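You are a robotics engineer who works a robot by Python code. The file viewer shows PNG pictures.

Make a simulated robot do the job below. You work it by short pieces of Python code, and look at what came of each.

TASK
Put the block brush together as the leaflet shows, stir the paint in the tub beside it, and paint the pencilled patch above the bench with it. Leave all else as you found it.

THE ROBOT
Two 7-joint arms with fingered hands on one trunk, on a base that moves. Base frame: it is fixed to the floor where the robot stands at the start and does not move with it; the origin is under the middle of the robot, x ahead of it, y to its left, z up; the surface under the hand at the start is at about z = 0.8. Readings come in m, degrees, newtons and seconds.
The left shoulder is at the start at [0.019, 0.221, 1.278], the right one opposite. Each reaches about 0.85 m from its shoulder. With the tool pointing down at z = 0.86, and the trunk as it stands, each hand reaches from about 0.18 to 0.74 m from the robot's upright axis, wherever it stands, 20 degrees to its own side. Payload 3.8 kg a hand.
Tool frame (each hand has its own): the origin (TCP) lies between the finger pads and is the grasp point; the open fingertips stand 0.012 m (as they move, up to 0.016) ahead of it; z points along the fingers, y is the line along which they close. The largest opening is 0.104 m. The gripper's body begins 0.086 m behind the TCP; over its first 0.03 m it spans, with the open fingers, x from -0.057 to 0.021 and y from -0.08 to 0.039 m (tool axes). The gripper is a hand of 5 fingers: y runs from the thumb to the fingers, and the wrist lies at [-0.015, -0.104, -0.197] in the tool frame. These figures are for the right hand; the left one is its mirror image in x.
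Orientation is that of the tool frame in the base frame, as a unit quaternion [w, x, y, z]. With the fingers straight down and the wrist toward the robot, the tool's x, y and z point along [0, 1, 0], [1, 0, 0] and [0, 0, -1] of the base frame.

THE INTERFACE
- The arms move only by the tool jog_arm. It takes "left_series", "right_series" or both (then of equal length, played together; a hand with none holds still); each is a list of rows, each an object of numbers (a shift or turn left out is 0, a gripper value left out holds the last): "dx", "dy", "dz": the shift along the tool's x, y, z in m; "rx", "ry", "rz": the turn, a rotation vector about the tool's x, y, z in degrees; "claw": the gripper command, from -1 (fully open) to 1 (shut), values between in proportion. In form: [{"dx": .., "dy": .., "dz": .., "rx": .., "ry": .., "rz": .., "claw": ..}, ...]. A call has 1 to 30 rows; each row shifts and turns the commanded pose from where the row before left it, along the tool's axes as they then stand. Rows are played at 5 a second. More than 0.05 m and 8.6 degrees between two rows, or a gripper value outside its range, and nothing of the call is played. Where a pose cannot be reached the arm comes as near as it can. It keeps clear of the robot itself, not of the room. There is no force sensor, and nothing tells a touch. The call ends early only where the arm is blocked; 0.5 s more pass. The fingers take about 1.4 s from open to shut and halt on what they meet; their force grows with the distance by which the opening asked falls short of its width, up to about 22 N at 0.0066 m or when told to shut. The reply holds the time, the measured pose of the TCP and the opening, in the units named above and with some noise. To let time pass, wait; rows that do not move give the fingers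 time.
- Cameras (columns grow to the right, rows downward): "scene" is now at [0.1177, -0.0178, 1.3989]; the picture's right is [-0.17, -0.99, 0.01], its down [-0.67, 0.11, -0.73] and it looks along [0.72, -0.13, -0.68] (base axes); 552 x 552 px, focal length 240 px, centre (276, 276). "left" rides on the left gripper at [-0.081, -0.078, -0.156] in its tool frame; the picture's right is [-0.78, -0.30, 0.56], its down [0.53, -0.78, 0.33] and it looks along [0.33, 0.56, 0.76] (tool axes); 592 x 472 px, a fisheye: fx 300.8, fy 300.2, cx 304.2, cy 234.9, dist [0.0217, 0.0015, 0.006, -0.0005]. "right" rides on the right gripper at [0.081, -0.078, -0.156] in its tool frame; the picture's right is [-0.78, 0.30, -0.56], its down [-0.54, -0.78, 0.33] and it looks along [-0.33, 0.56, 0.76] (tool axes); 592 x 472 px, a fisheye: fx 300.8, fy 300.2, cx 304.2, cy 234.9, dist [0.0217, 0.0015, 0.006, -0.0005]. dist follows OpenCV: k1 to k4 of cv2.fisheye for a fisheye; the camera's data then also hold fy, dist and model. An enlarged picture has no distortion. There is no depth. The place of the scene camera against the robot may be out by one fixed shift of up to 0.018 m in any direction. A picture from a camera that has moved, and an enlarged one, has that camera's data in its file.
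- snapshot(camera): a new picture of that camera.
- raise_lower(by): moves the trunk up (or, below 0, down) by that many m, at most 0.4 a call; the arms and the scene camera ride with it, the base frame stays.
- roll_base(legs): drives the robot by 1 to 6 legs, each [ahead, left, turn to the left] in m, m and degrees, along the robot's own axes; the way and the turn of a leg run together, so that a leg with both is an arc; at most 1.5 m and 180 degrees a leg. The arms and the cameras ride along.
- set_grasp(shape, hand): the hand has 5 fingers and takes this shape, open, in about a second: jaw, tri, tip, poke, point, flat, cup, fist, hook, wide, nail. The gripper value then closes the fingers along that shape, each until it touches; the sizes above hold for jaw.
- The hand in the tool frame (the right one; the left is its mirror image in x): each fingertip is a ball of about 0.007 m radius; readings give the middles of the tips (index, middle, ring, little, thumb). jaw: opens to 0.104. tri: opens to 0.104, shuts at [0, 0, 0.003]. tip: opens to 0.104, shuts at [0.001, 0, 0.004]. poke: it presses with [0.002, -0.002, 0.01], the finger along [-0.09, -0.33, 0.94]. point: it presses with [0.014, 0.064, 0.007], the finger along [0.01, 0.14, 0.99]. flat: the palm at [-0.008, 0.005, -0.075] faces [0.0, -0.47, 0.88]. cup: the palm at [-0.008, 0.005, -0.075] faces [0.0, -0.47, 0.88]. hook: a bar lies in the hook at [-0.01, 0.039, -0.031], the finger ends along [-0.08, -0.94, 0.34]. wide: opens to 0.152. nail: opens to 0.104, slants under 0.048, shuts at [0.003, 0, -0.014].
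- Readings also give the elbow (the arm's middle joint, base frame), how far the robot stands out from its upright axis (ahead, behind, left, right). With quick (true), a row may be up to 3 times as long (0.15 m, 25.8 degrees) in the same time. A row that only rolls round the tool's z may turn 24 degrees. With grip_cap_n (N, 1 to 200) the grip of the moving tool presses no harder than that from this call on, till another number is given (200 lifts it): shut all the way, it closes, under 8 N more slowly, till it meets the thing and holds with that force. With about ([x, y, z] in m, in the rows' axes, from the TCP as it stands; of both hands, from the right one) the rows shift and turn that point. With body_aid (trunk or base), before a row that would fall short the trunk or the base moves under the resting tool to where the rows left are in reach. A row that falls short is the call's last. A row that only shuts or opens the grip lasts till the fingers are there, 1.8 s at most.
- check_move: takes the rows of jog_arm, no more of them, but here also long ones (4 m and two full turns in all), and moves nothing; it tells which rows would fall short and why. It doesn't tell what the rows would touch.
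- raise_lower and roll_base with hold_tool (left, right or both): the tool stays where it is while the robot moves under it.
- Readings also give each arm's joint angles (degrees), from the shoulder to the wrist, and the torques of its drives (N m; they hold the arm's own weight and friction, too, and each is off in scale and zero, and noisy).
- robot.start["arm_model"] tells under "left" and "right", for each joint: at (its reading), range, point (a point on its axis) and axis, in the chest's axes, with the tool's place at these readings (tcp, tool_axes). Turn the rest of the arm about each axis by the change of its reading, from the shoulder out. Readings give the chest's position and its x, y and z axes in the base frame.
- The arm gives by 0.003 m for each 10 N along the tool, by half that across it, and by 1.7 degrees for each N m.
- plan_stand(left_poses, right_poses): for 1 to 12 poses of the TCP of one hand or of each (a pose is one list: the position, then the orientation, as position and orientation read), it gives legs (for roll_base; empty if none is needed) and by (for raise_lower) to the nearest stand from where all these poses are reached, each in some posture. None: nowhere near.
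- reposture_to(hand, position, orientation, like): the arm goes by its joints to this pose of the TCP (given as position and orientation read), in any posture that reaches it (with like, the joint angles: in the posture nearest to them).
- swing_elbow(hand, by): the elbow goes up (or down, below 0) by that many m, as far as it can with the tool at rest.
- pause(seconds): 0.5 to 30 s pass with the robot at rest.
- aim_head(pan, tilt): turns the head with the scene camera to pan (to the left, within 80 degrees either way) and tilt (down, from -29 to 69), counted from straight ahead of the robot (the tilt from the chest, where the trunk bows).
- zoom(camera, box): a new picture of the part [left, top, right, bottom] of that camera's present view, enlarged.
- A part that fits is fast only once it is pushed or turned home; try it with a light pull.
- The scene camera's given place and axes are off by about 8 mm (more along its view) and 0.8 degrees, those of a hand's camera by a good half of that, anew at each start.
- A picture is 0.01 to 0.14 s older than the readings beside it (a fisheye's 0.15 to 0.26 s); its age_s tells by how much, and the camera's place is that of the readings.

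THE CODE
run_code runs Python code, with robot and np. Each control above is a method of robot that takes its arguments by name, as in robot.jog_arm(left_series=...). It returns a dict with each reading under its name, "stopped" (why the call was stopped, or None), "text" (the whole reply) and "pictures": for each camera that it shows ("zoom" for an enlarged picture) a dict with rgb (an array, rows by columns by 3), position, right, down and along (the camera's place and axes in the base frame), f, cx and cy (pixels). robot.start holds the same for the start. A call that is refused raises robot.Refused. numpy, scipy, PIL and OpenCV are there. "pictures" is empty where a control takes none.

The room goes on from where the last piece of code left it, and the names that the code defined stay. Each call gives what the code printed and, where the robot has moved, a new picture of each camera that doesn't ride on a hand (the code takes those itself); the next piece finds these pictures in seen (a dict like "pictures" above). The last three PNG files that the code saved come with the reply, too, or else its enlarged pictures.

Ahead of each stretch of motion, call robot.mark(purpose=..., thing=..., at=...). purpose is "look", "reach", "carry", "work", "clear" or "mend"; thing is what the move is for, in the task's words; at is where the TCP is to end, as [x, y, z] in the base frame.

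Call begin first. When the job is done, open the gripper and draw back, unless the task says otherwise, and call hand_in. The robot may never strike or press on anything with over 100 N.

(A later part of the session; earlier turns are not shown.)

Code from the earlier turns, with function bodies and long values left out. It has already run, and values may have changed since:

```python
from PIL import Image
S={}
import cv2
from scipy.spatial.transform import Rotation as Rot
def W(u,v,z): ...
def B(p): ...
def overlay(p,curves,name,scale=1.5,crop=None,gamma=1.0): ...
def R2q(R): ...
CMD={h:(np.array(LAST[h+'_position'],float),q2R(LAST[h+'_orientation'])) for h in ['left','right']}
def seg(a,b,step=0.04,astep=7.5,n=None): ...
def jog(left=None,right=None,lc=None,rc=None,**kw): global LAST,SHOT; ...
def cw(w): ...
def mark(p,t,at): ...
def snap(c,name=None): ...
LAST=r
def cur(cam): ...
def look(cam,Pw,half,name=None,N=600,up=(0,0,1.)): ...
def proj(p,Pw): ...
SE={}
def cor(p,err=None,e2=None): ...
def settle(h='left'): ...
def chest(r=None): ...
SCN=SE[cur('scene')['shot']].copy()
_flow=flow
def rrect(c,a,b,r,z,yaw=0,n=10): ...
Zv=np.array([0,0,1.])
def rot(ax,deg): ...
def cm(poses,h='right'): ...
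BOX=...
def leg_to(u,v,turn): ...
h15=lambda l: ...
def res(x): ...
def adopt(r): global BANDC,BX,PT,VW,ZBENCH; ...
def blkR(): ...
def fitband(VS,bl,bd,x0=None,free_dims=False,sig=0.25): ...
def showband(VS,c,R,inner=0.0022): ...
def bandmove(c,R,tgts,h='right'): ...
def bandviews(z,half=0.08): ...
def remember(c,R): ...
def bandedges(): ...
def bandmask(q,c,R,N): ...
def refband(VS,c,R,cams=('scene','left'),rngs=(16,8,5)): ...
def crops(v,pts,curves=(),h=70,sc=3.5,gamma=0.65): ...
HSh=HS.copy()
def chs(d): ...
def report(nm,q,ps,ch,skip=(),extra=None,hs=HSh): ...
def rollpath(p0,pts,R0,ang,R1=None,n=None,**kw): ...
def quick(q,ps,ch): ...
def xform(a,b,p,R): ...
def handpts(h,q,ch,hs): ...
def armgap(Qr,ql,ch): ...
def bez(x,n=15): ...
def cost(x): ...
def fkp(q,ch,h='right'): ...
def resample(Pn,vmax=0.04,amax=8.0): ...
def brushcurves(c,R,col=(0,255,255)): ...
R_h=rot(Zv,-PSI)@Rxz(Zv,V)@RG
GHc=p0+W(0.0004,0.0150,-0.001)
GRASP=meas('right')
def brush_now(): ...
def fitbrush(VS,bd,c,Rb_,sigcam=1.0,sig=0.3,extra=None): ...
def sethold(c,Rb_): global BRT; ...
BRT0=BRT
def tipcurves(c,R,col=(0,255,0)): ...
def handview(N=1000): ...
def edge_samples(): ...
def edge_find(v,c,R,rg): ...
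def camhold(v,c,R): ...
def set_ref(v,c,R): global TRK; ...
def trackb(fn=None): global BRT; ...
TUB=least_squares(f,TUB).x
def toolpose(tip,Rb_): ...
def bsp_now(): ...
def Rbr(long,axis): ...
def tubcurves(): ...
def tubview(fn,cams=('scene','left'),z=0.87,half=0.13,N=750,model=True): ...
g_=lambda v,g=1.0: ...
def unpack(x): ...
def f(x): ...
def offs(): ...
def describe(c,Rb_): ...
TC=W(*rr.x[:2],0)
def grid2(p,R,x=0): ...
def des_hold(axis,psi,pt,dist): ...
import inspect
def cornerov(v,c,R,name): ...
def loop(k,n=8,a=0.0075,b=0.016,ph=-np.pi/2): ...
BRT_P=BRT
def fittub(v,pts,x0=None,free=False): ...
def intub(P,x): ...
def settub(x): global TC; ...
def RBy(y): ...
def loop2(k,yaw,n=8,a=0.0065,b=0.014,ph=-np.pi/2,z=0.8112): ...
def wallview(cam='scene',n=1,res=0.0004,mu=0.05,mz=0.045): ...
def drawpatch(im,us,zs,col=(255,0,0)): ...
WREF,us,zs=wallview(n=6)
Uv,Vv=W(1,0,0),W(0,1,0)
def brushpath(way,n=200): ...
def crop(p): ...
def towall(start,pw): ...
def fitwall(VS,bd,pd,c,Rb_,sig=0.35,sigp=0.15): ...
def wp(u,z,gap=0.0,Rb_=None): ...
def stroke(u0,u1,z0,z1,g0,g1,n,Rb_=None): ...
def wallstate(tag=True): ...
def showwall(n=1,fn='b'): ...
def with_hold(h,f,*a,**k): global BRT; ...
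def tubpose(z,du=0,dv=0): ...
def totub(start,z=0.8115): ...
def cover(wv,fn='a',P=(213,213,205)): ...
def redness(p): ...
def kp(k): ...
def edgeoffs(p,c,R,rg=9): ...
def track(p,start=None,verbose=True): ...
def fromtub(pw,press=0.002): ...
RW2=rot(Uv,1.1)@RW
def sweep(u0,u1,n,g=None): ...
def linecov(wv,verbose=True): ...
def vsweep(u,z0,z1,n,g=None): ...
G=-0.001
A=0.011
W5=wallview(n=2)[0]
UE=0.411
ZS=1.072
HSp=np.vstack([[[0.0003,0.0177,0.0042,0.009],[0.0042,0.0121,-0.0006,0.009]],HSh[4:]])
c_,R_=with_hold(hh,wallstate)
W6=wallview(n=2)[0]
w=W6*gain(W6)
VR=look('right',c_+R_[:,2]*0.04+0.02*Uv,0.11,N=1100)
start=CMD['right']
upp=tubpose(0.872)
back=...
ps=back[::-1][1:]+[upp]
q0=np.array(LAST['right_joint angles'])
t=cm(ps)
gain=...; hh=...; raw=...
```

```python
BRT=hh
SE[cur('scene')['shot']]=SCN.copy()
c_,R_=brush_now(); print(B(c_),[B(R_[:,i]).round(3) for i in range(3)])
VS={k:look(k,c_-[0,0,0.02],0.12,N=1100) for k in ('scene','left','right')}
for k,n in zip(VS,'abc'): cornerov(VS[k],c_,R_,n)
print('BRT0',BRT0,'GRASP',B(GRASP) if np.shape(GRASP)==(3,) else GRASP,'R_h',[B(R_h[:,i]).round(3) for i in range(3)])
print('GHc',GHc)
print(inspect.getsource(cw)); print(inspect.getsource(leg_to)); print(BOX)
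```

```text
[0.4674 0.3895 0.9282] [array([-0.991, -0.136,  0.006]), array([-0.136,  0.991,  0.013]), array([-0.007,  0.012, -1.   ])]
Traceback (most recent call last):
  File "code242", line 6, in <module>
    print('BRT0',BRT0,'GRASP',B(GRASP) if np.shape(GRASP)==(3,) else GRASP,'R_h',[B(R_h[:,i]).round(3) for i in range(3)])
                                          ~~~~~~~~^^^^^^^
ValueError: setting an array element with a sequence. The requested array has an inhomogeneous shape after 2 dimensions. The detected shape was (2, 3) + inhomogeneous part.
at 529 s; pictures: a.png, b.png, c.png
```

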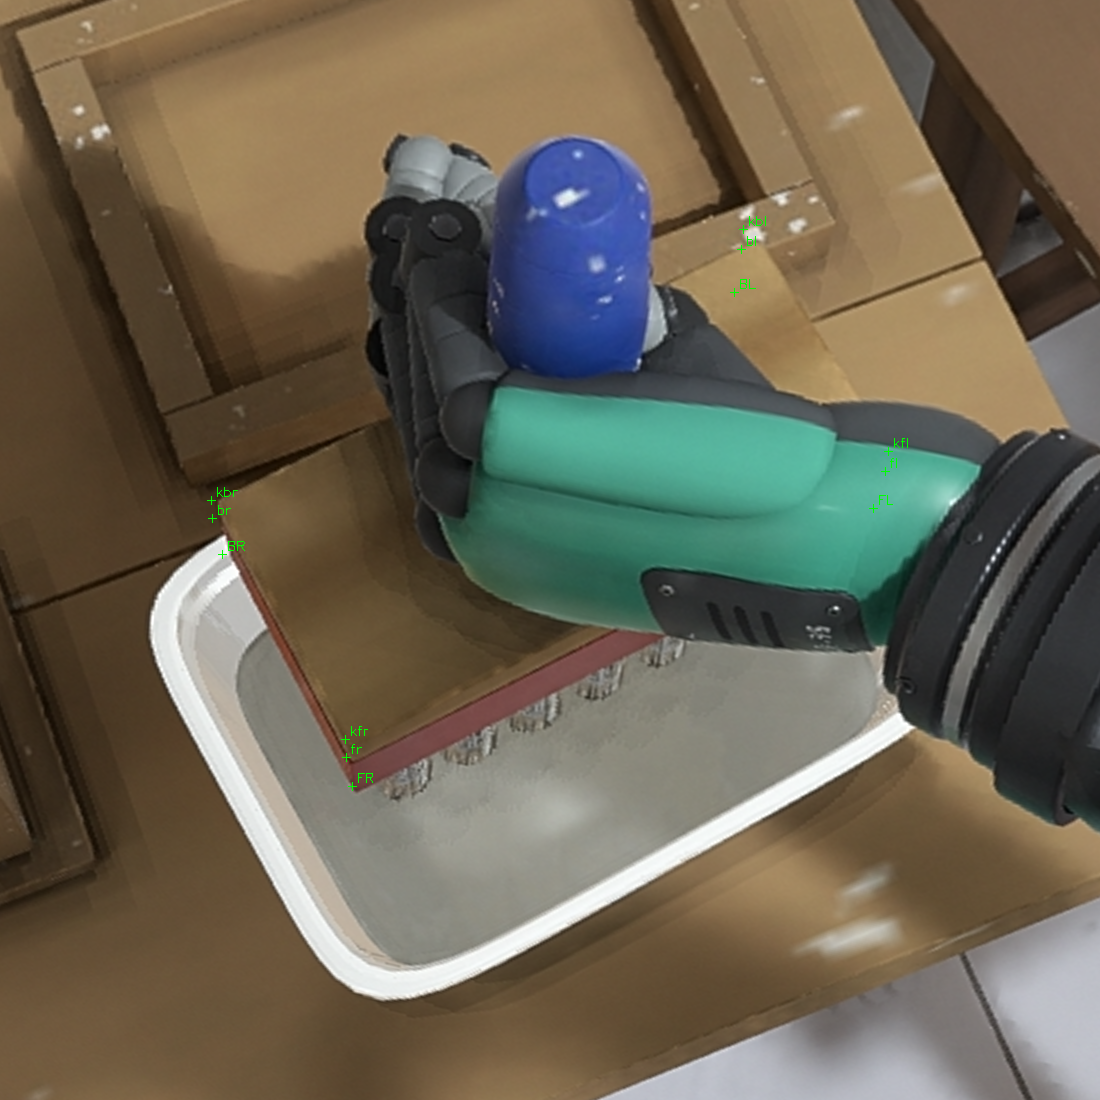

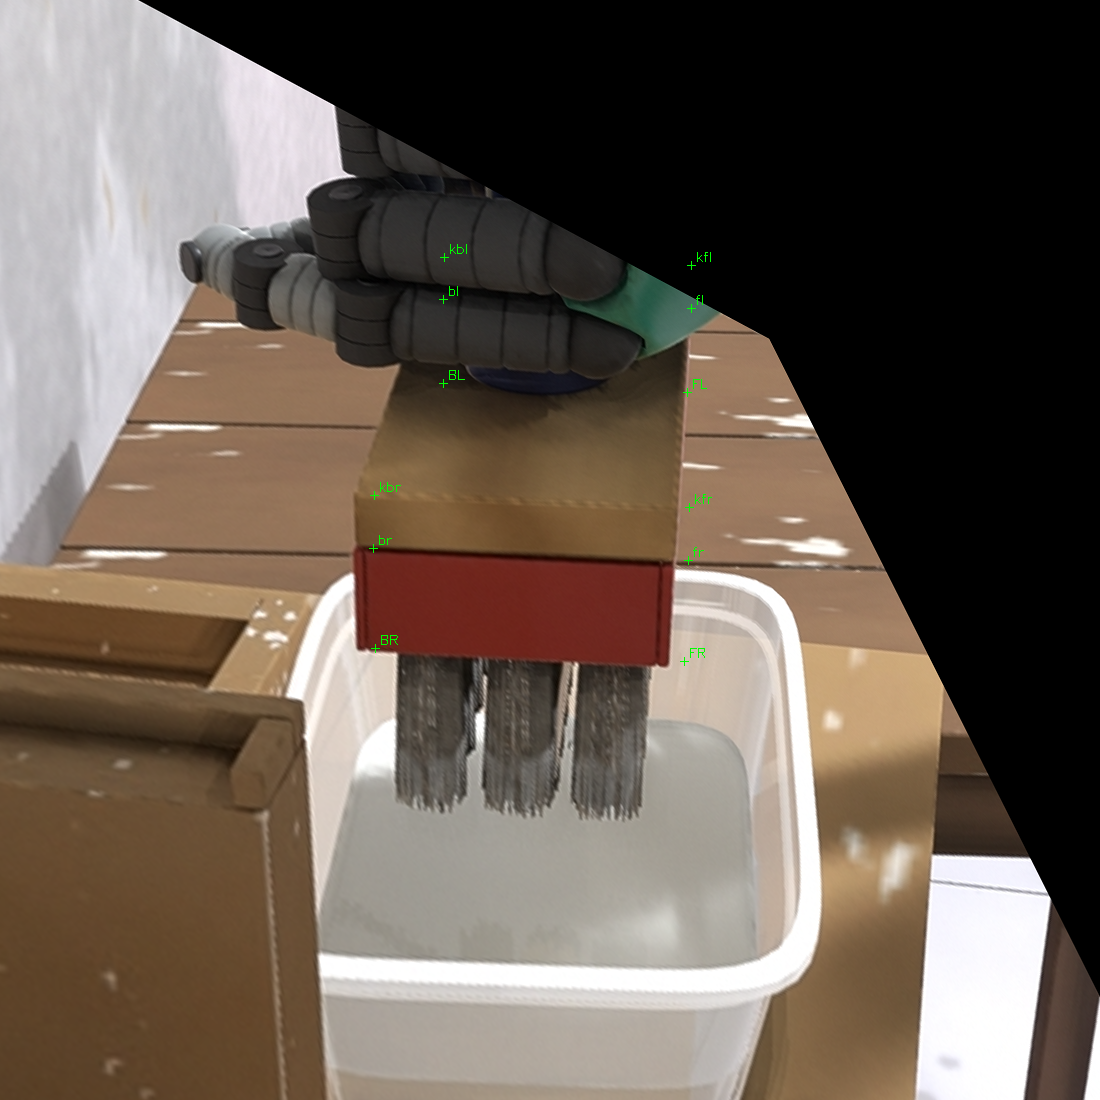

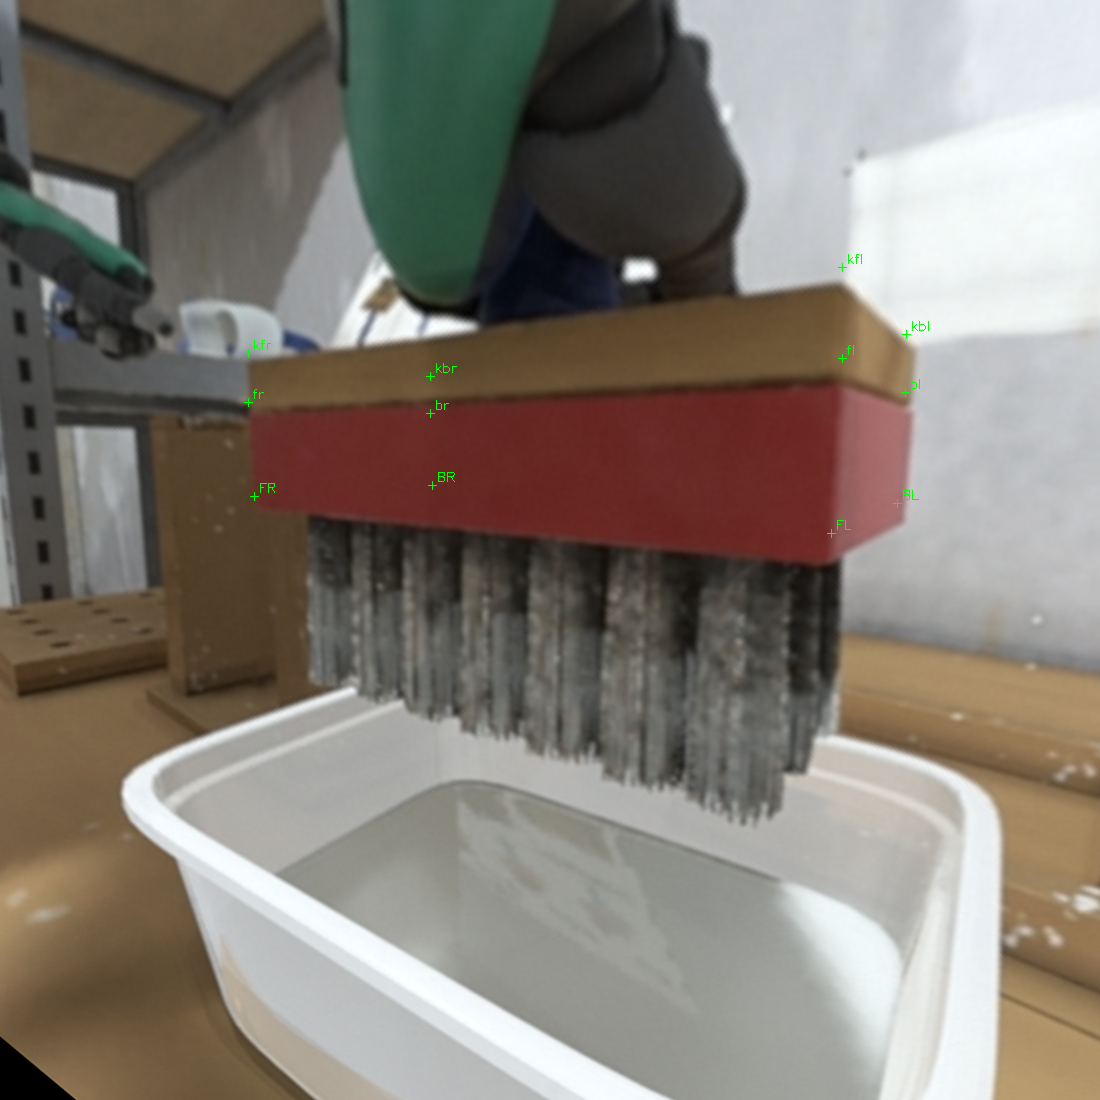

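```python
bd={'scene':{'kbr':(217,504),'fr':(351,763),'kbl':(757,241),'FR':(356,793)},
    'left':{'BR':(357,651),'FR':(669,666),'br':(354,547),'fr':(673,562),'kfr':(674,508),'kbr':(355,494)},
    'right':{'kfr':(248,362),'fr':(249,414),'FR':(254,508),'kfl':(840,282),'fl':(840,384),'FL':(830,566),'BL':(904,521),'bl':(913,408),'kbl':(916,349)}}
c5,R5=fitbrush(VS,bd,c_,R_,sigcam=0.6,sig=0.4)
print([B(R5[:,i]).round(3) for i in range(3)],'tip',B(c5+R5[:,2]*0.056))
pts=[(150,630),(163,586),(200,552),(170,700),(230,805),(290,905),(335,975),(390,1000),(450,984),(560,925),(700,848),(830,775),(905,730)]
x=fittub(VS['scene'],pts)
print('BRT0',BRT0,'GRASP',B(GRASP[0]),'R_h',[B(R_h[:,i]).round(3) for i in range(3)])
print('GHc',B(GHc[0]) if len(GHc)==2 else B(GHc))
print(BOX)
for k,n in zip(VS,'abc'): overlay(VS[k],brushcurves(c5,R5)+tipcurves(c5,R5)+tubcurves(),n,scale=0.8)
```

```text
brush [0.4681 0.3884 0.9258] moved [ 0.8 -1.1 -2.4] turned [-0.14  0.34 -1.14] rms 0.94 sd [0.61 0.66 0.59 0.23 0.21 0.17]
[[-0.2 -0.1  0.3  0.3 -0.1  1.6]
 [ 2.5 -0.  -0.2  0.4  1.1  2.9]
 [ 0.4  0.1  0.9  0.1  0.4  0.1]]
[array([-0.993, -0.116,  0.012]), array([-0.116,  0.993,  0.012]), array([-0.013,  0.01 , -1.   ])] tip [0.4674 0.3889 0.8698]
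[0.4681 0.3888 0.1491] yaw 8.5 res [-0.3 -0.3 -1.   0.5  0.3 -0.4 -0.   0.2 -1.3 -0.6  0.1  0.3 -0.1]
BRT0 (array([ 0.0509, -0.    ,  0.0103]), array([[-0.0222, -0.1874,  0.982 ],
       [ 0.994 , -0.109 ,  0.0017],
       [ 0.1067,  0.9762,  0.1887]])) GRASP [0.2592 0.4351 0.9166] R_h [array([-0.02 , -0.19 ,  0.982]), array([ 0.995, -0.105,  0.   ]), array([0.103, 0.976, 0.191])]
GHc [0.2579 0.4341 0.9165]
{'bench': ([-0.11, 0.293, 0.77], [0.615, 0.797, 0.801]), 'wall': ([-2, 0.7975, 0], [3, 1.2, 3]), 'lbox': ([-0.11, 0.5865, 0.8], [0.3224, 0.79, 0.916]), 'standL': ([0.189, 0.4, 0.8], [0.2104, 0.472, 0.953]), 'standR': ([0.3112, 0.4, 0.8], [0.332, 0.472, 0.953]), 'tub': ([0.385, 0.324, 0.8], [0.557, 0.448, 0.858]), 'frame': ([0.397, 0.476, 0.8], [0.582, 0.615, 0.822]), 'head': ([0.196, 0.4066, 0.945], [0.3222, 0.4646, 1.028]), 'shelf': ([-0.2, 0.55, 1.6], [1.3, 0.79, 1.9])}
at 529 s; pictures: a.png, b.png, c.png
```

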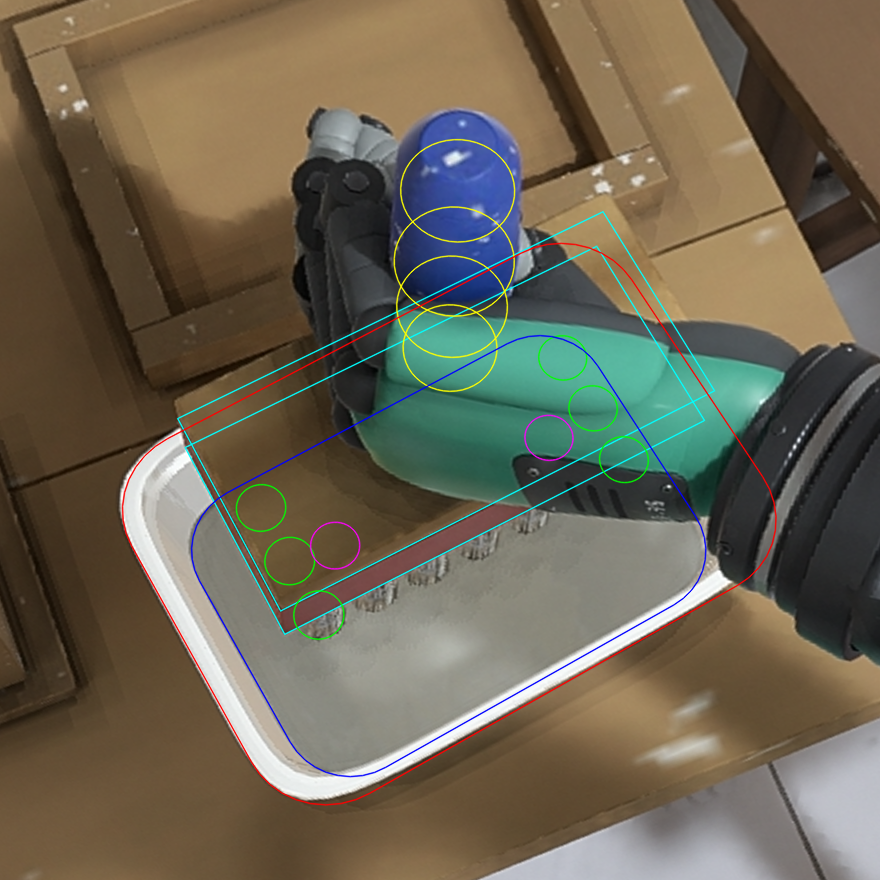

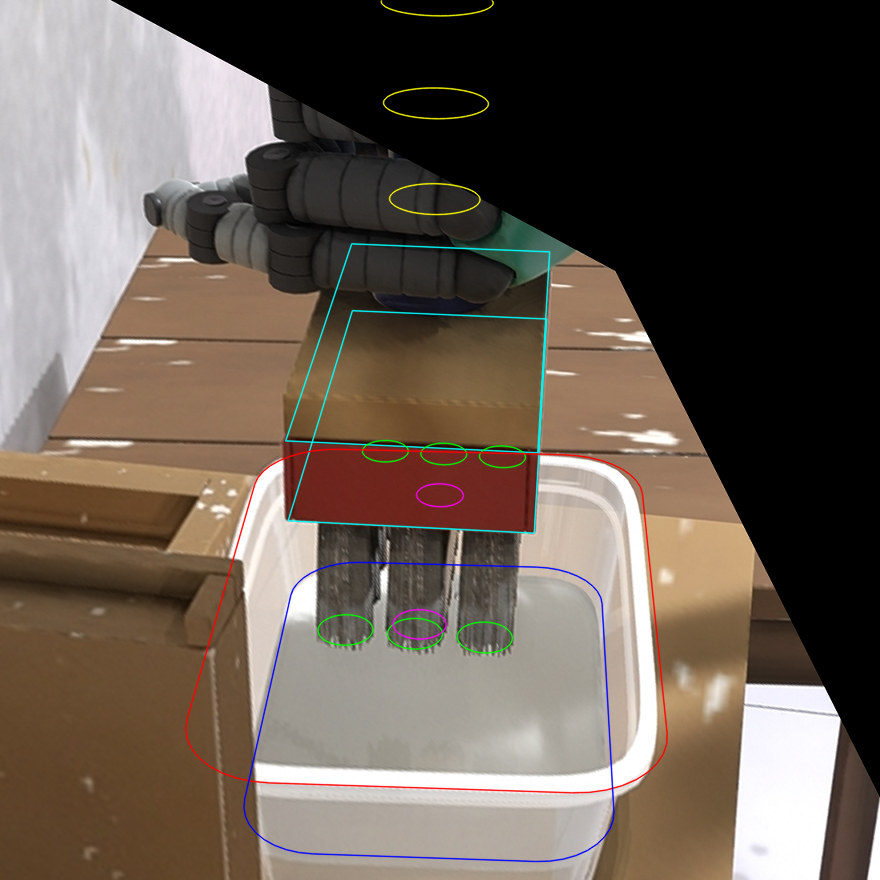

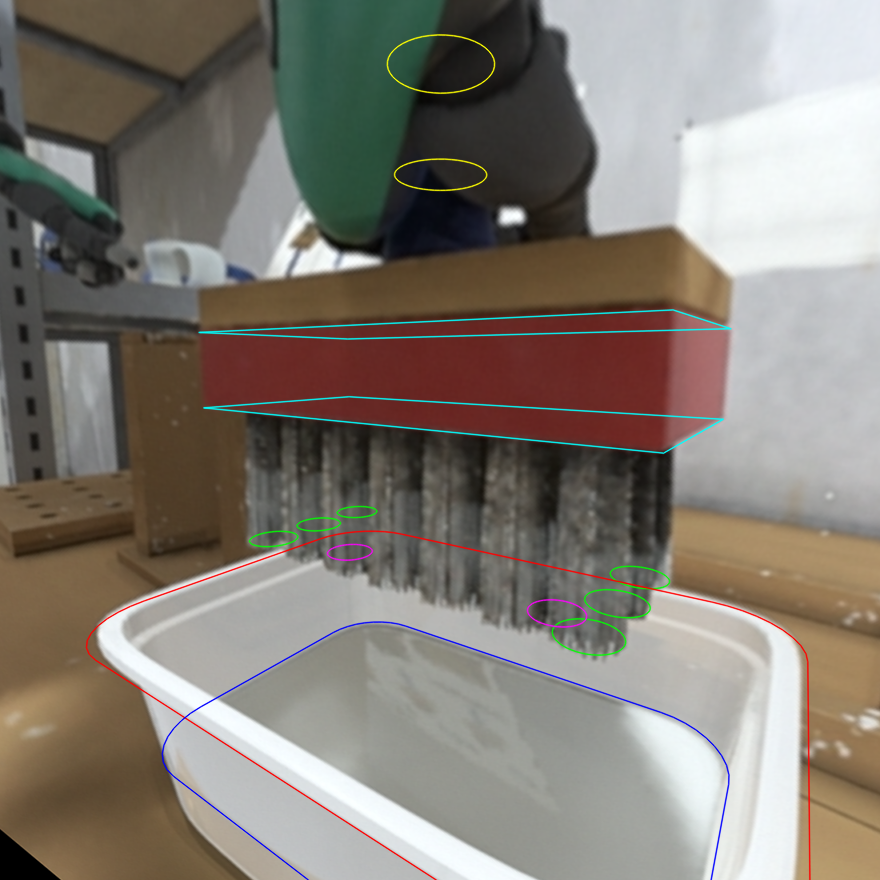

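```python
settub(x); sethold(c5,R5); BRT_T=BRT
YT=np.degrees(TUB[6]); Ut=rot(Zv,YT)@Uv; Vt=rot(Zv,YT)@Vv
LAM=8.0
RL=rot(Ut,-LAM)@RBy(YT); print('axis',B(RL[:,2]))
tipL=TC+0.0178*Vt+[0,0,0.8075]
pl=toolpose(tipL,RL)
mid=toolpose(TC+0.011*Vt+[0,0,0.828],rot(Ut,-6)@RBy(YT))
ps=seg(CMD['right'],mid,n=3)+[seg(mid,pl,n=10)[i] for i in (4,7,9)]
for p_,Rt in ps:
    cc=p_+Rt@BRT[0]; RR=Rt@BRT[1]
    P=[cc+RR@[a*0.0492,b*0.0179,0.0495] for a in(-1,1) for b in(-1,1)]
    Pb=[cc+RR@[a*0.0636,b*0.0294,0.009] for a in(-1,1) for b in(-1,1)]
    print((np.abs(intub(P,x)).max(0)*1e3+7).round(1),'%.3f'%min(p[2] for p in P),'band',(np.abs(intub(Pb,x)).max(0)*1e3).round(1),'%.3f'%min(p[2] for p in Pb))
q0=np.array(LAST['right_joint angles']); ch=chest()
q=report('down',q0,ps,ch,skip=('head',),hs=HSp)
BRT_F=(BRT0[0]+[0,0,0.003],BRT0[1])
pg=with_hold(BRT_F,toolpose,tipL,RL); print(B(pl[0]),B(pg[0]),[B(pg[1][:,i]).round(3) for i in range(3)])
q=report('regrip',q,seg(pl,pg,n=6),ch,skip=('head',))
pu=with_hold(BRT_F,toolpose,TC+[0,0,0.875],RBy(YT))
q=report('lift',q,seg(pg,pu,n=5),ch,skip=('head',))
print(cm(ps+seg(pl,pg,n=6)+seg(pg,pu,n=5))[:50])
```

```text
in tool [ 52.8  17.9 -60.8] axis [0.975 0.2   0.1  ] neck [  1.6   7.5 -66. ]
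axis [ 0.0207 -0.1376 -0.9903]
[57.9 28.9] 0.862 band [65.3 35. ] 0.902
[57.1 32.7] 0.847 band [64.4 40. ] 0.887
[56.2 36.5] 0.833 band [63.6 45.2] 0.872
[56.2 39.9] 0.822 band [63.6 49.3] 0.861
[56.2 42. ] 0.816 band [63.6 51.8] 0.854
[56.2 43.4] 0.811 band [63.6 53.5] 0.850
down   6 [-22.  42. -25. 106.   9.   5. -76.] err 0.000 marg 27 body 0.277 dq 4 {'bench': 0.055, 'tub': 0.006, 'frame': 0.065}
[0.4725 0.486  0.9026] [0.464  0.4181 0.9154] [array([ 0.07 , -0.315, -0.946]), array([-0.967, -0.255,  0.013]), array([-0.245,  0.914, -0.323])]
regrip 6 [-22.  61. -36. 109.  14.  23. -62.] err 0.000 marg 35 body 0.284 dq 4 {'bench': 0.056, 'tub': 0.014, 'frame': 0.063}
lift   5 [-45.  65. -17. 121.  21.  27. -76.] err 0.000 marg 21 body 0.299 dq 5 {'bench': 0.078, 'tub': 0.056}
every row is in reach
right fingertips at the last
at 529 s; pictures: scene
```

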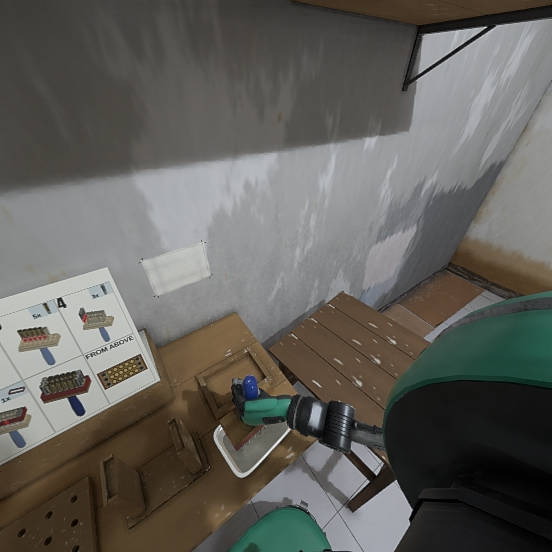

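```python
rim=rrect(TUB[:2],*TUB[2:6],TUB[6],n=30); rim=np.vstack([np.linspace(a,b,20) for a,b in zip(rim[:-1],rim[1:])])
def rimclear(pp):
    return min((np.linalg.norm((p_+HSh[-2:,:3]@Rt.T)[:,None]-rim[None],axis=2).min(1)-HSh[-2:,3]).min() for p_,Rt in pp)
print(rimclear(ps),rimclear(seg(pl,pg,n=6)))
if rimclear(ps)>0.008:
    OFT=W(-0.001,-0.001,0.0003)
    ps2=[(p_+OFT,Rt) for p_,Rt in ps]
    mark('carry','brush',ps2[-1][0])
    r=jog(right=ps2); settle('right')
    raw=snap('right'); track(raw)
    c_,R_=brush_now(); print('tip',B(c_+R_[:,2]*0.056),B(R_[:,2]))
    SE[cur('scene')['shot']]=SCN.copy()
    VS={k:look(k,c_,0.10,N=900) for k in ('scene','left','right')}
    for k,n in zip(VS,'abc'): overlay(VS[k],brushcurves(c_,R_)[:2]+tubcurves()[:1],n,scale=1)
```

```text
0.021910488820034477 0.03089674041445896
right at [0.4735 0.4859 0.9075] err mm [2.0397 0.8607 4.6075] deg [0.   0.72 0.08] w 0.0035 t 530.9
settled [0.4733 0.4863 0.9073] err [1.8718 1.2504 4.4075] [-0.18  0.68  0.14] w 0.0035 tips [0.0003, 0.0177, 0.0042] [0.0042, 0.0121, -0.0006] q [-22.6, 42.4, -24.5, 106.6, 8.7, 4.7, -74.5]
n 77 mad 0.25 tip shift (down,left,forward) mm [-0.6  4.7 -2.5] turn about (down,left,forward) [-1.58 -0.58  2.69]
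tip [0.4654 0.4064 0.8125] [ 0.0093 -0.1406 -0.99  ]
at 531 s; pictures: scene, a.png, b.png, c.png
```

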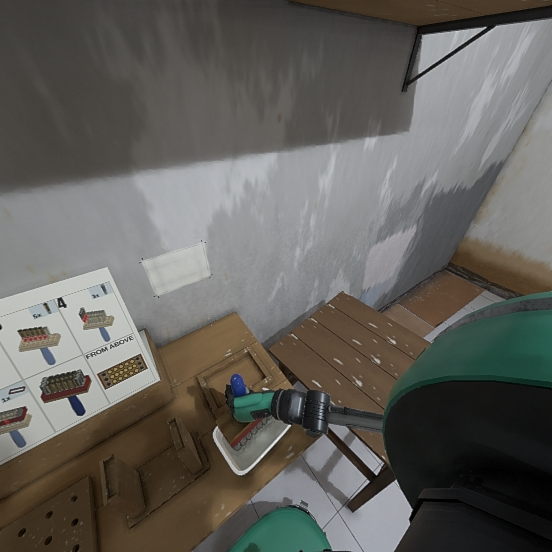

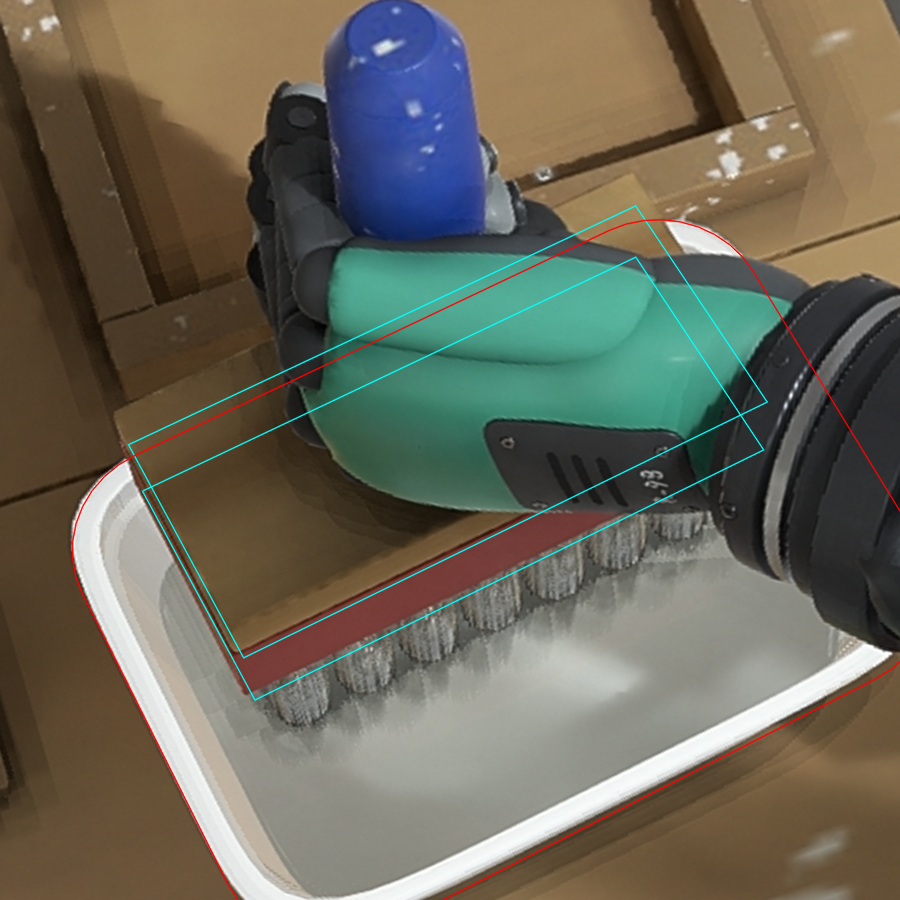

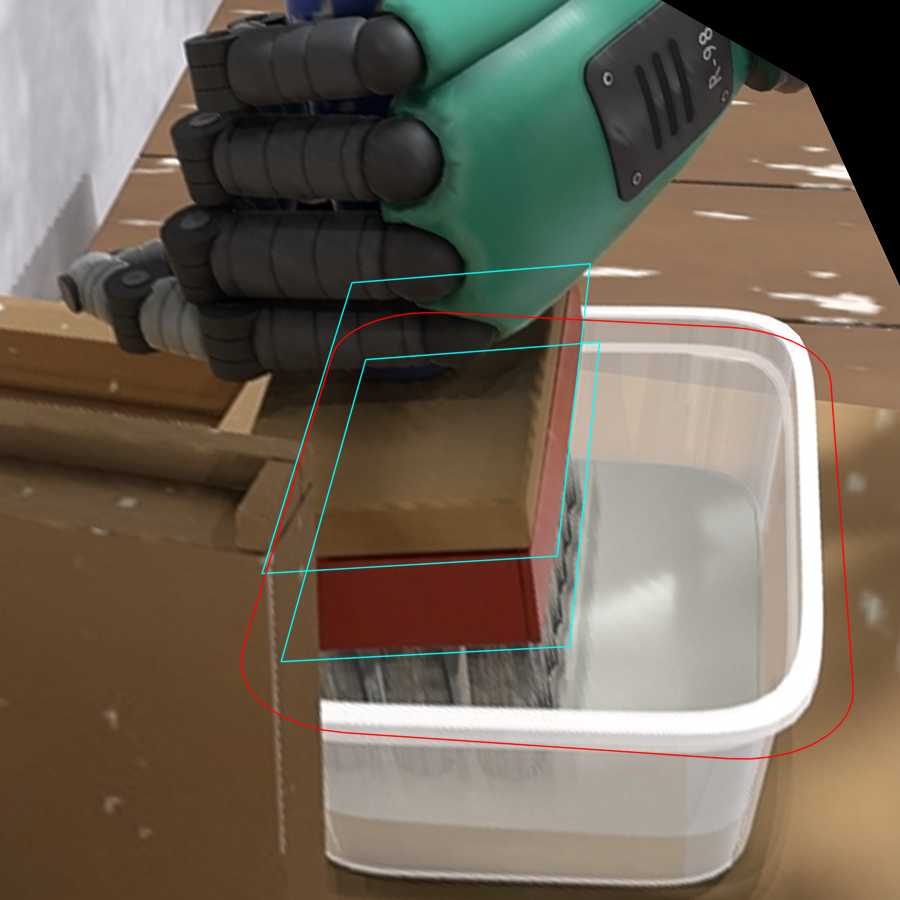

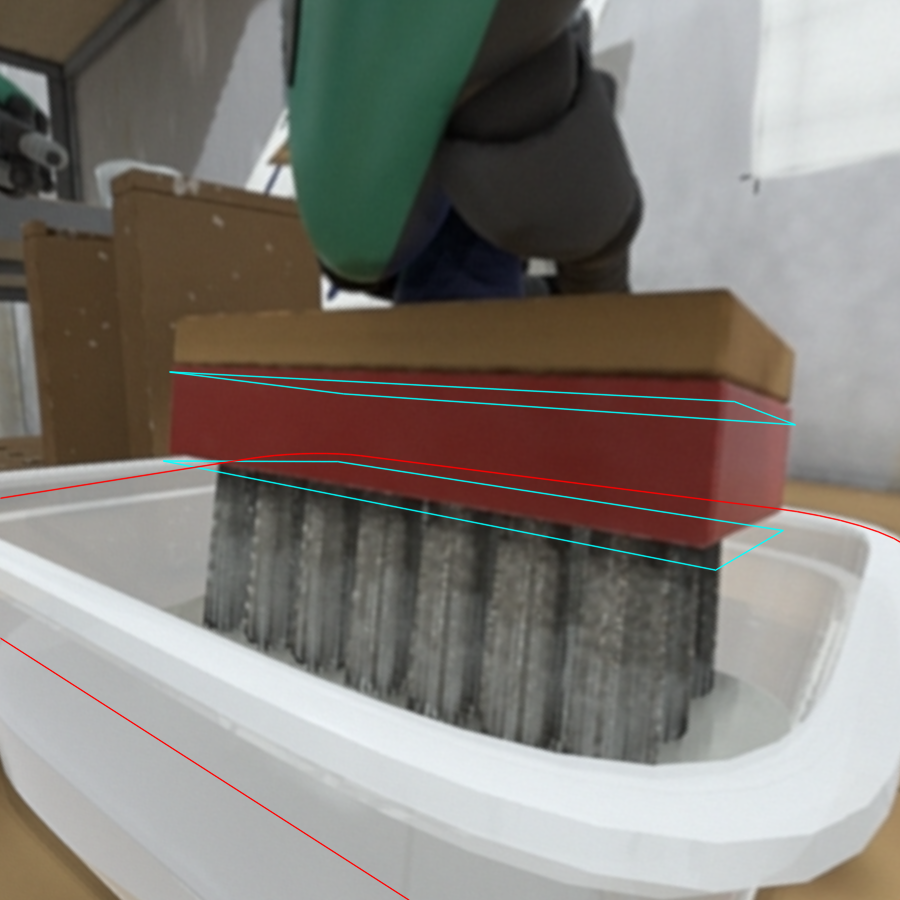

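```python
ks=[k for k in S if k.startswith('left')][-3:]; print(ks)
q=cor(S[ks[-1]]); u=proj(q,TC+[0,0,0.83])[0]; print(u)
x0,y0=int(u[0])-85,int(u[1])-85
ims=[cv2.resize(S[k]['rgb'][max(y0,0):y0+170,max(x0,0):x0+170],None,fx=4,fy=4,interpolation=cv2.INTER_CUBIC) for k in ks[-2:]]
d=np.clip((ims[1].astype(float)-ims[0])*2+128,0,255).astype(np.uint8)
Image.fromarray(np.concatenate(ims+[d],1)).save('a.png')
vL=look('left',TC+[0,0,0.835],0.085,'b',N=1000)
vR=look('right',c_+R_@[-0.06,0.03,0.012],0.04,'c',N=900)
print(LAST['right_joint torques'])
```

```text
['left347', 'left362', 'left364']
[551.9908  36.2616]
[0.65, 5.3, 1.46, 1.78, 0.18, -0.91, 0.33]
at 531 s; pictures: a.png, b.png, c.png
```

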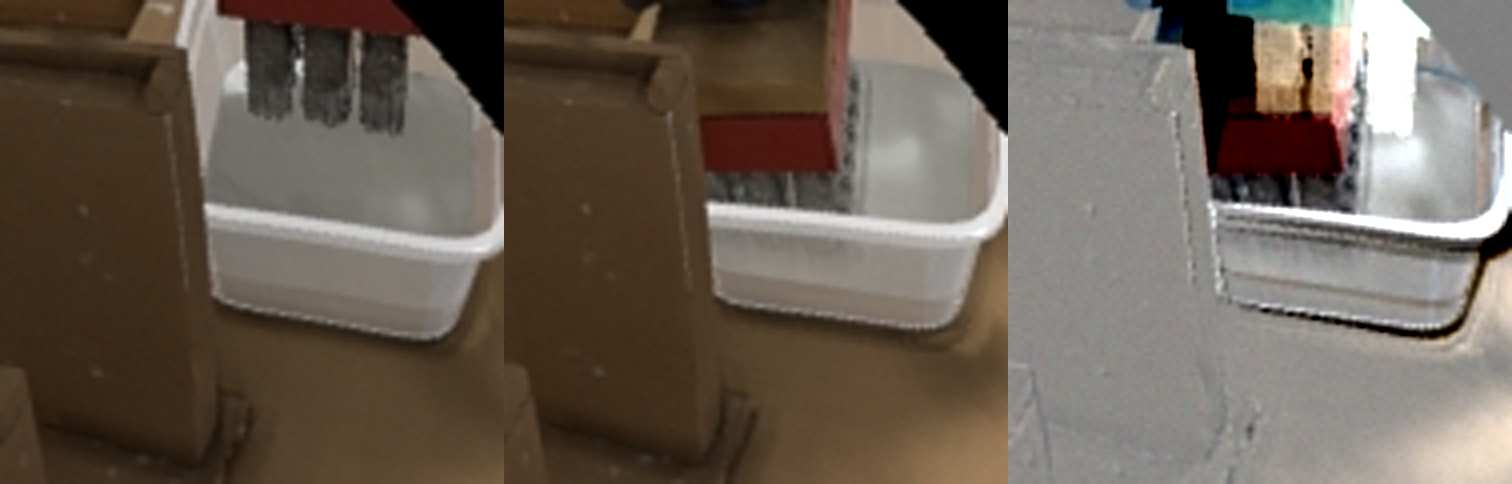

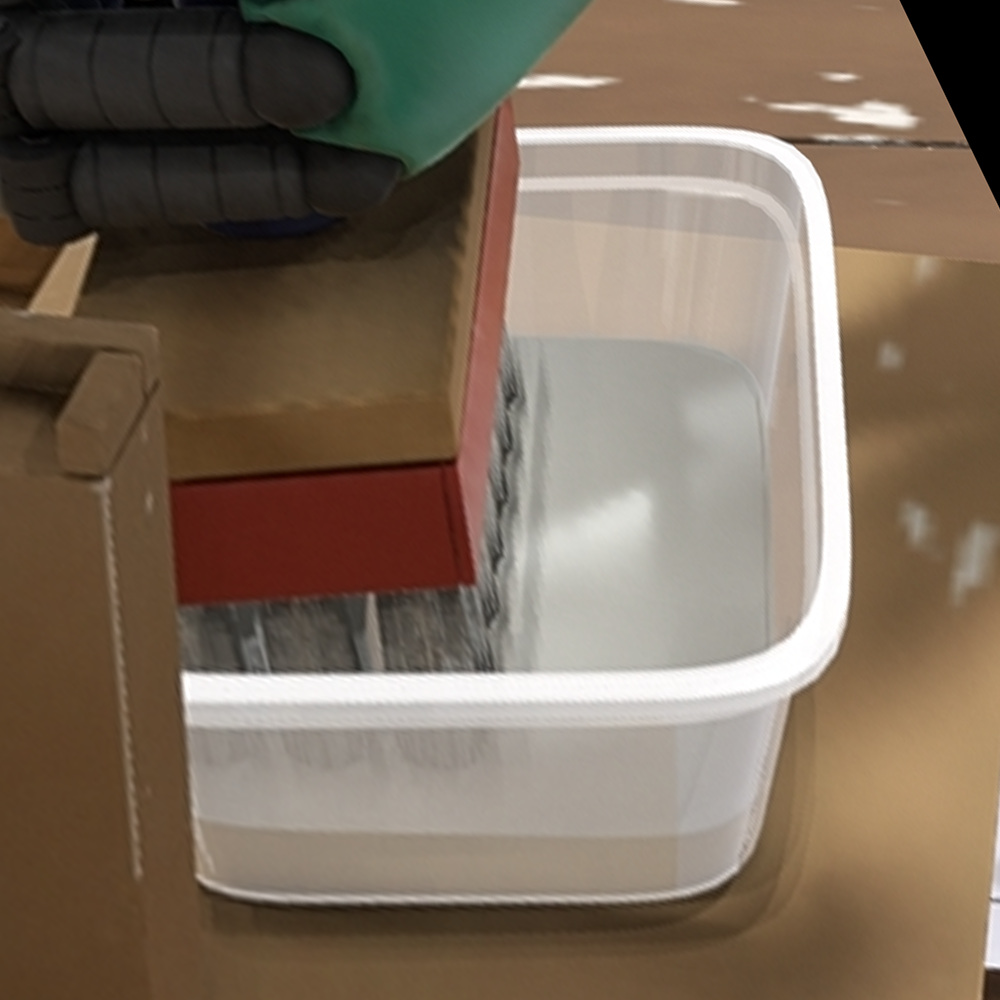

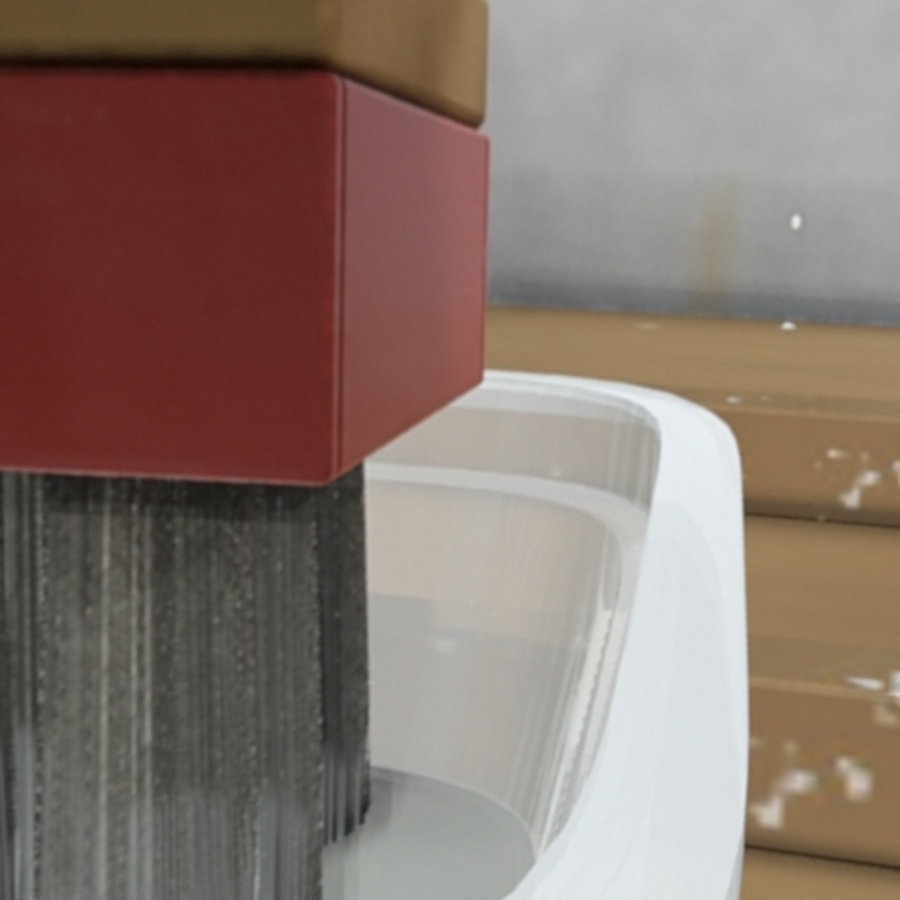

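```python
p0,R0=CMD['right']
ps=[(p0+[0,0,0.006],R0),(p0+[0,0,0.009]-0.002*Vt,R0),(p0+[0,0,0.009]-0.0055*Vt,R0),(p0+[0,0,0.006]-0.0055*Vt,R0),(p0+[0,0,0.003]-0.0055*Vt,R0),(p0+[0,0,0.001]-0.0055*Vt,R0)]
mark('mend','brush',ps[-1][0])
r=jog(right=ps); settle('right'); print(LAST['right_joint torques'])
raw=snap('right'); hh=track(raw)
c_,R_=brush_now(); print('tip',B(c_+R_[:,2]*0.056),B(R_[:,2]))
snap('left'); ks=['left362']+[k for k in S if k.startswith('left')][-1:]
ims=[cv2.resize(S[k]['rgb'][max(y0,0):y0+170,max(x0,0):x0+170],None,fx=4,fy=4,interpolation=cv2.INTER_CUBIC) for k in ks]
d=np.clip((ims[1].astype(float)-ims[0])*2+128,0,255).astype(np.uint8)
Image.fromarray(np.concatenate(ims+[d],1)).save('a.png')
vL=look('left',TC+[0,0,0.835],0.085,'b',N=1000)
vR=look('right',c_+R_@[-0.06,0.03,0.012],0.04,'c',N=900)
```

```text
right at [0.4746 0.4795 0.9028] err mm [ 2.3491 -0.0675 -1.0925] deg [ 0.09 -0.14  0.04] w 0.0035 t 532.9
settled [0.4744 0.4796 0.9031] err [ 2.0703  0.0434 -0.7925] [0.11 0.04 0.19] w 0.0035 tips [0.0003, 0.0177, 0.0042] [0.0042, 0.0121, -0.0006] q [-24.3, 41.7, -23.6, 106.7, 7.6, 5.3, -75.3]
[5.23, 5.31, 4.71, 7.76, 0.15, 1.27, 0.21]
n 78 mad 0.29 tip shift (down,left,forward) mm [ 0.3  3.4 -1.9] turn about (down,left,forward) [-0.92 -0.21  2.63]
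tip [0.4676 0.4002 0.8079] [ 0.0205 -0.1357 -0.9905]
at 533 s; pictures: scene, a.png, b.png, c.png
```

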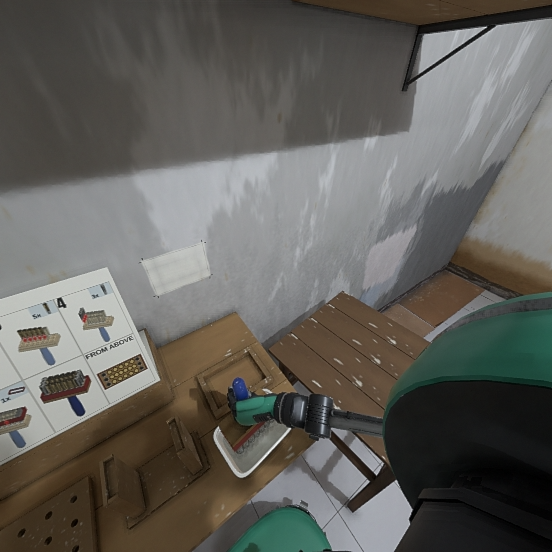

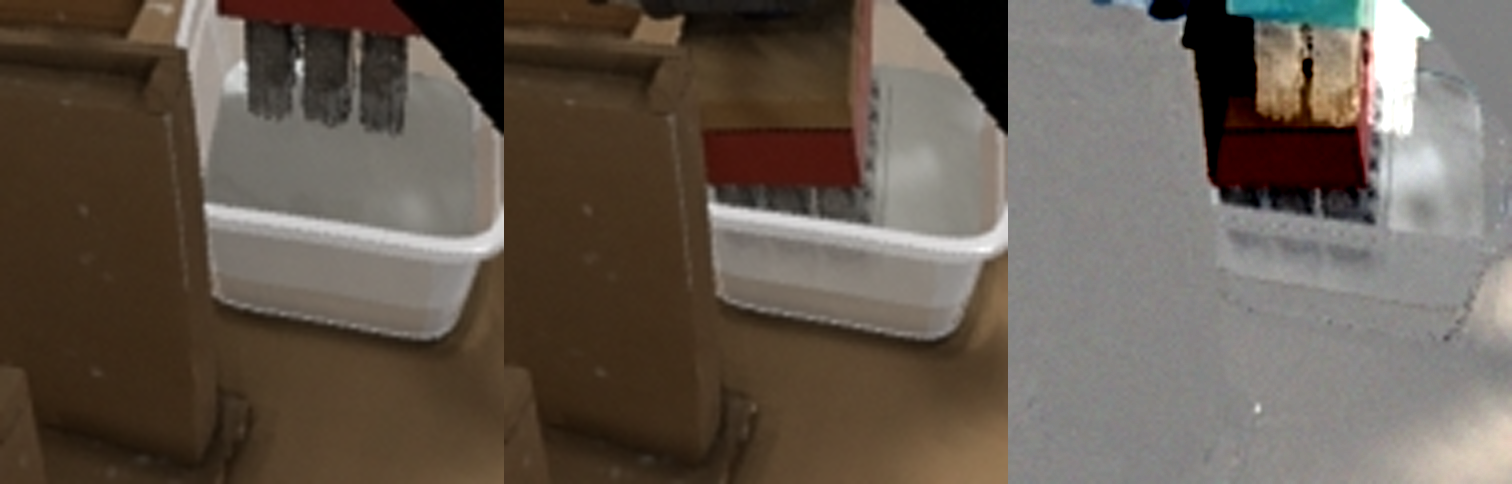

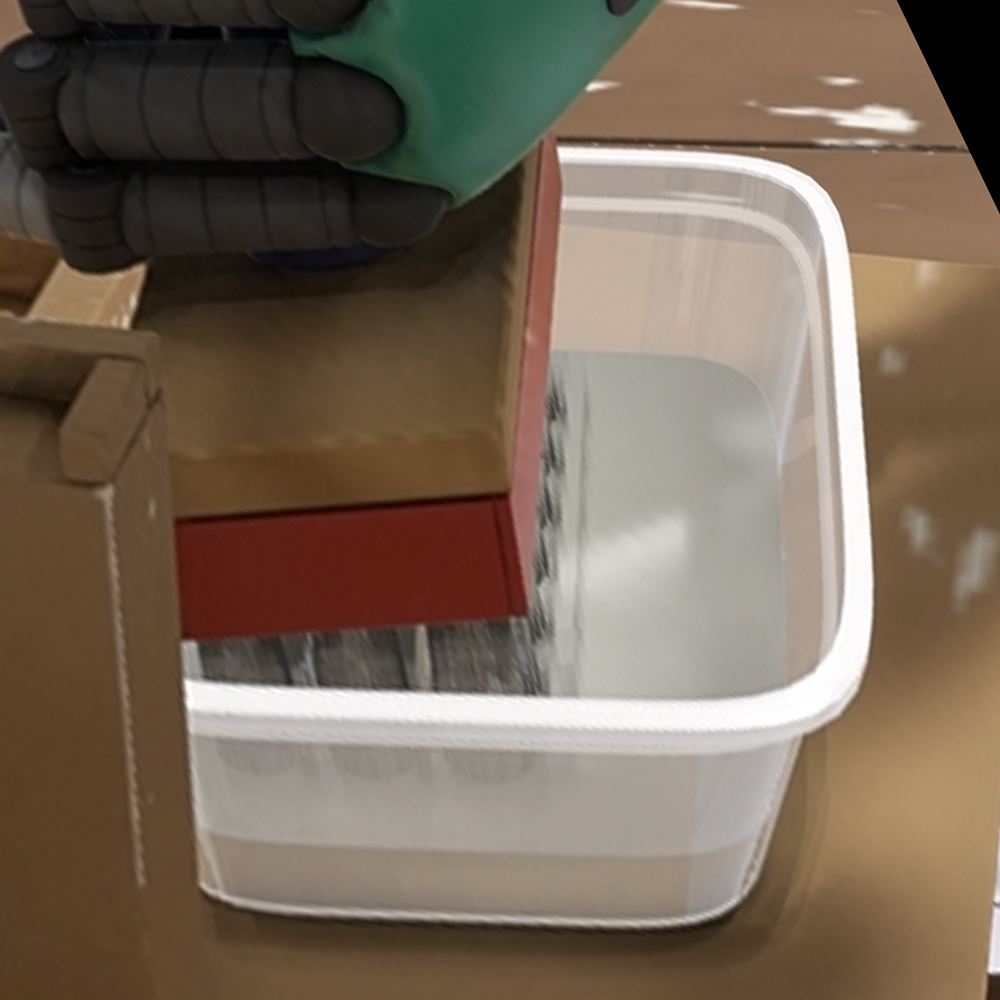

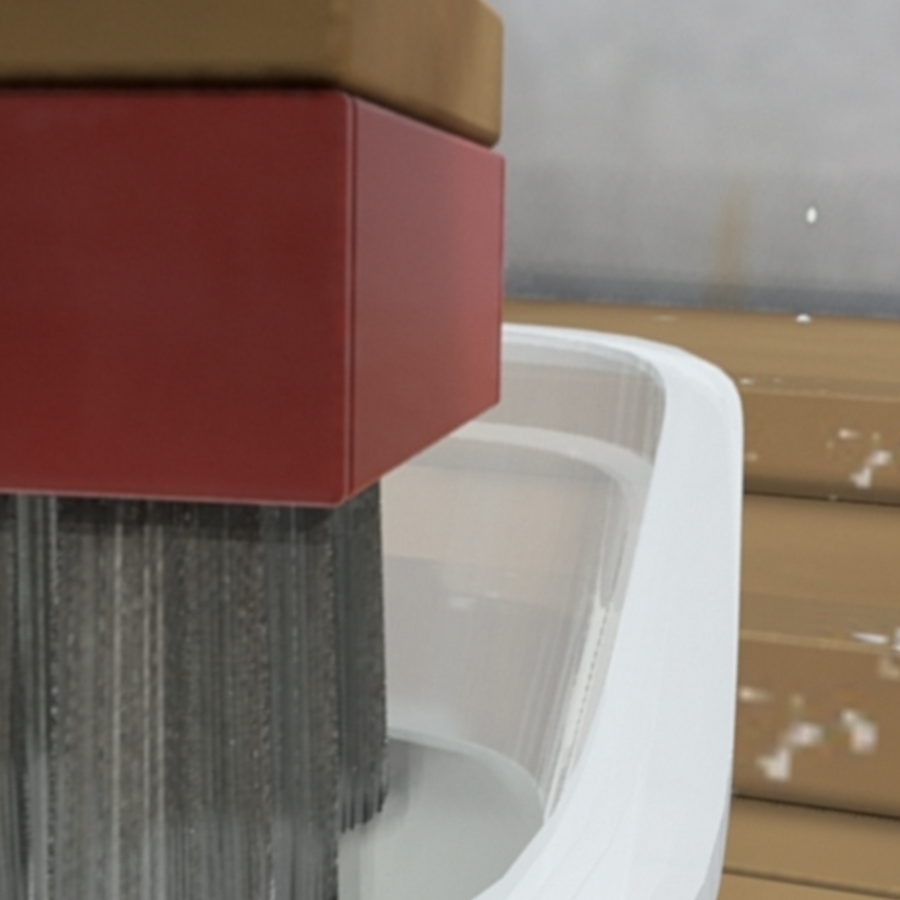

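```python
p0,R0=CMD['right']
ps=[(p0-[0,0,0.001],R0),(p0-[0,0,0.002],R0),(p0-[0,0,0.0025],R0)]
mark('carry','brush',ps[-1][0])
r=jog(right=ps+[ps[-1]],rc=[None,None,None,cw(0.075)]); settle('right'); print(LAST['right_joint torques'],LAST['right_fingertips'])
raw=snap('right'); hh=track(raw)
c_,R_=brush_now(); print('tip',B(c_+R_[:,2]*0.056),B(R_[:,2]))
SE[cur('scene')['shot']]=SCN.copy()
VS={k:look(k,c_,0.10,N=900) for k in ('scene','left','right')}
for k,n in zip(VS,'abc'): overlay(VS[k],[],n,scale=1)
```

```text
right at [0.4741 0.479  0.9005] err mm [ 1.8116 -0.6071 -0.8925] deg [-0.4  -0.03  0.14] w 0.076 t 535.4
settled [0.4741 0.479  0.9005] err [ 1.8116 -0.6071 -0.8925] [-0.42 -0.1   0.22] w 0.076 tips [0.0001, 0.0452, 0.0044] [0.0001, -0.0453, 0.0026] q [-23.9, 42.1, -24.1, 106.6, 7.8, 5.0, -74.8]
[3.68, 5.08, 2.71, 5.48, 0.13, 0.62, 0.26] [[0.0001, 0.0452, 0.0044], [-0.009, -0.0041, -0.047], [-0.024, -0.006, -0.053], [-0.0365, -0.0104, -0.057], [0.0001, -0.0453, 0.0026]]
n 78 mad 0.27 tip shift (down,left,forward) mm [ 1.1  5.  -2.4] turn about (down,left,forward) [-1.54 -0.11  2.09]
tip [0.4676 0.3987 0.806 ] [ 0.0229 -0.1448 -0.9892]
at 536 s; pictures: scene, a.png, b.png, c.png
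```

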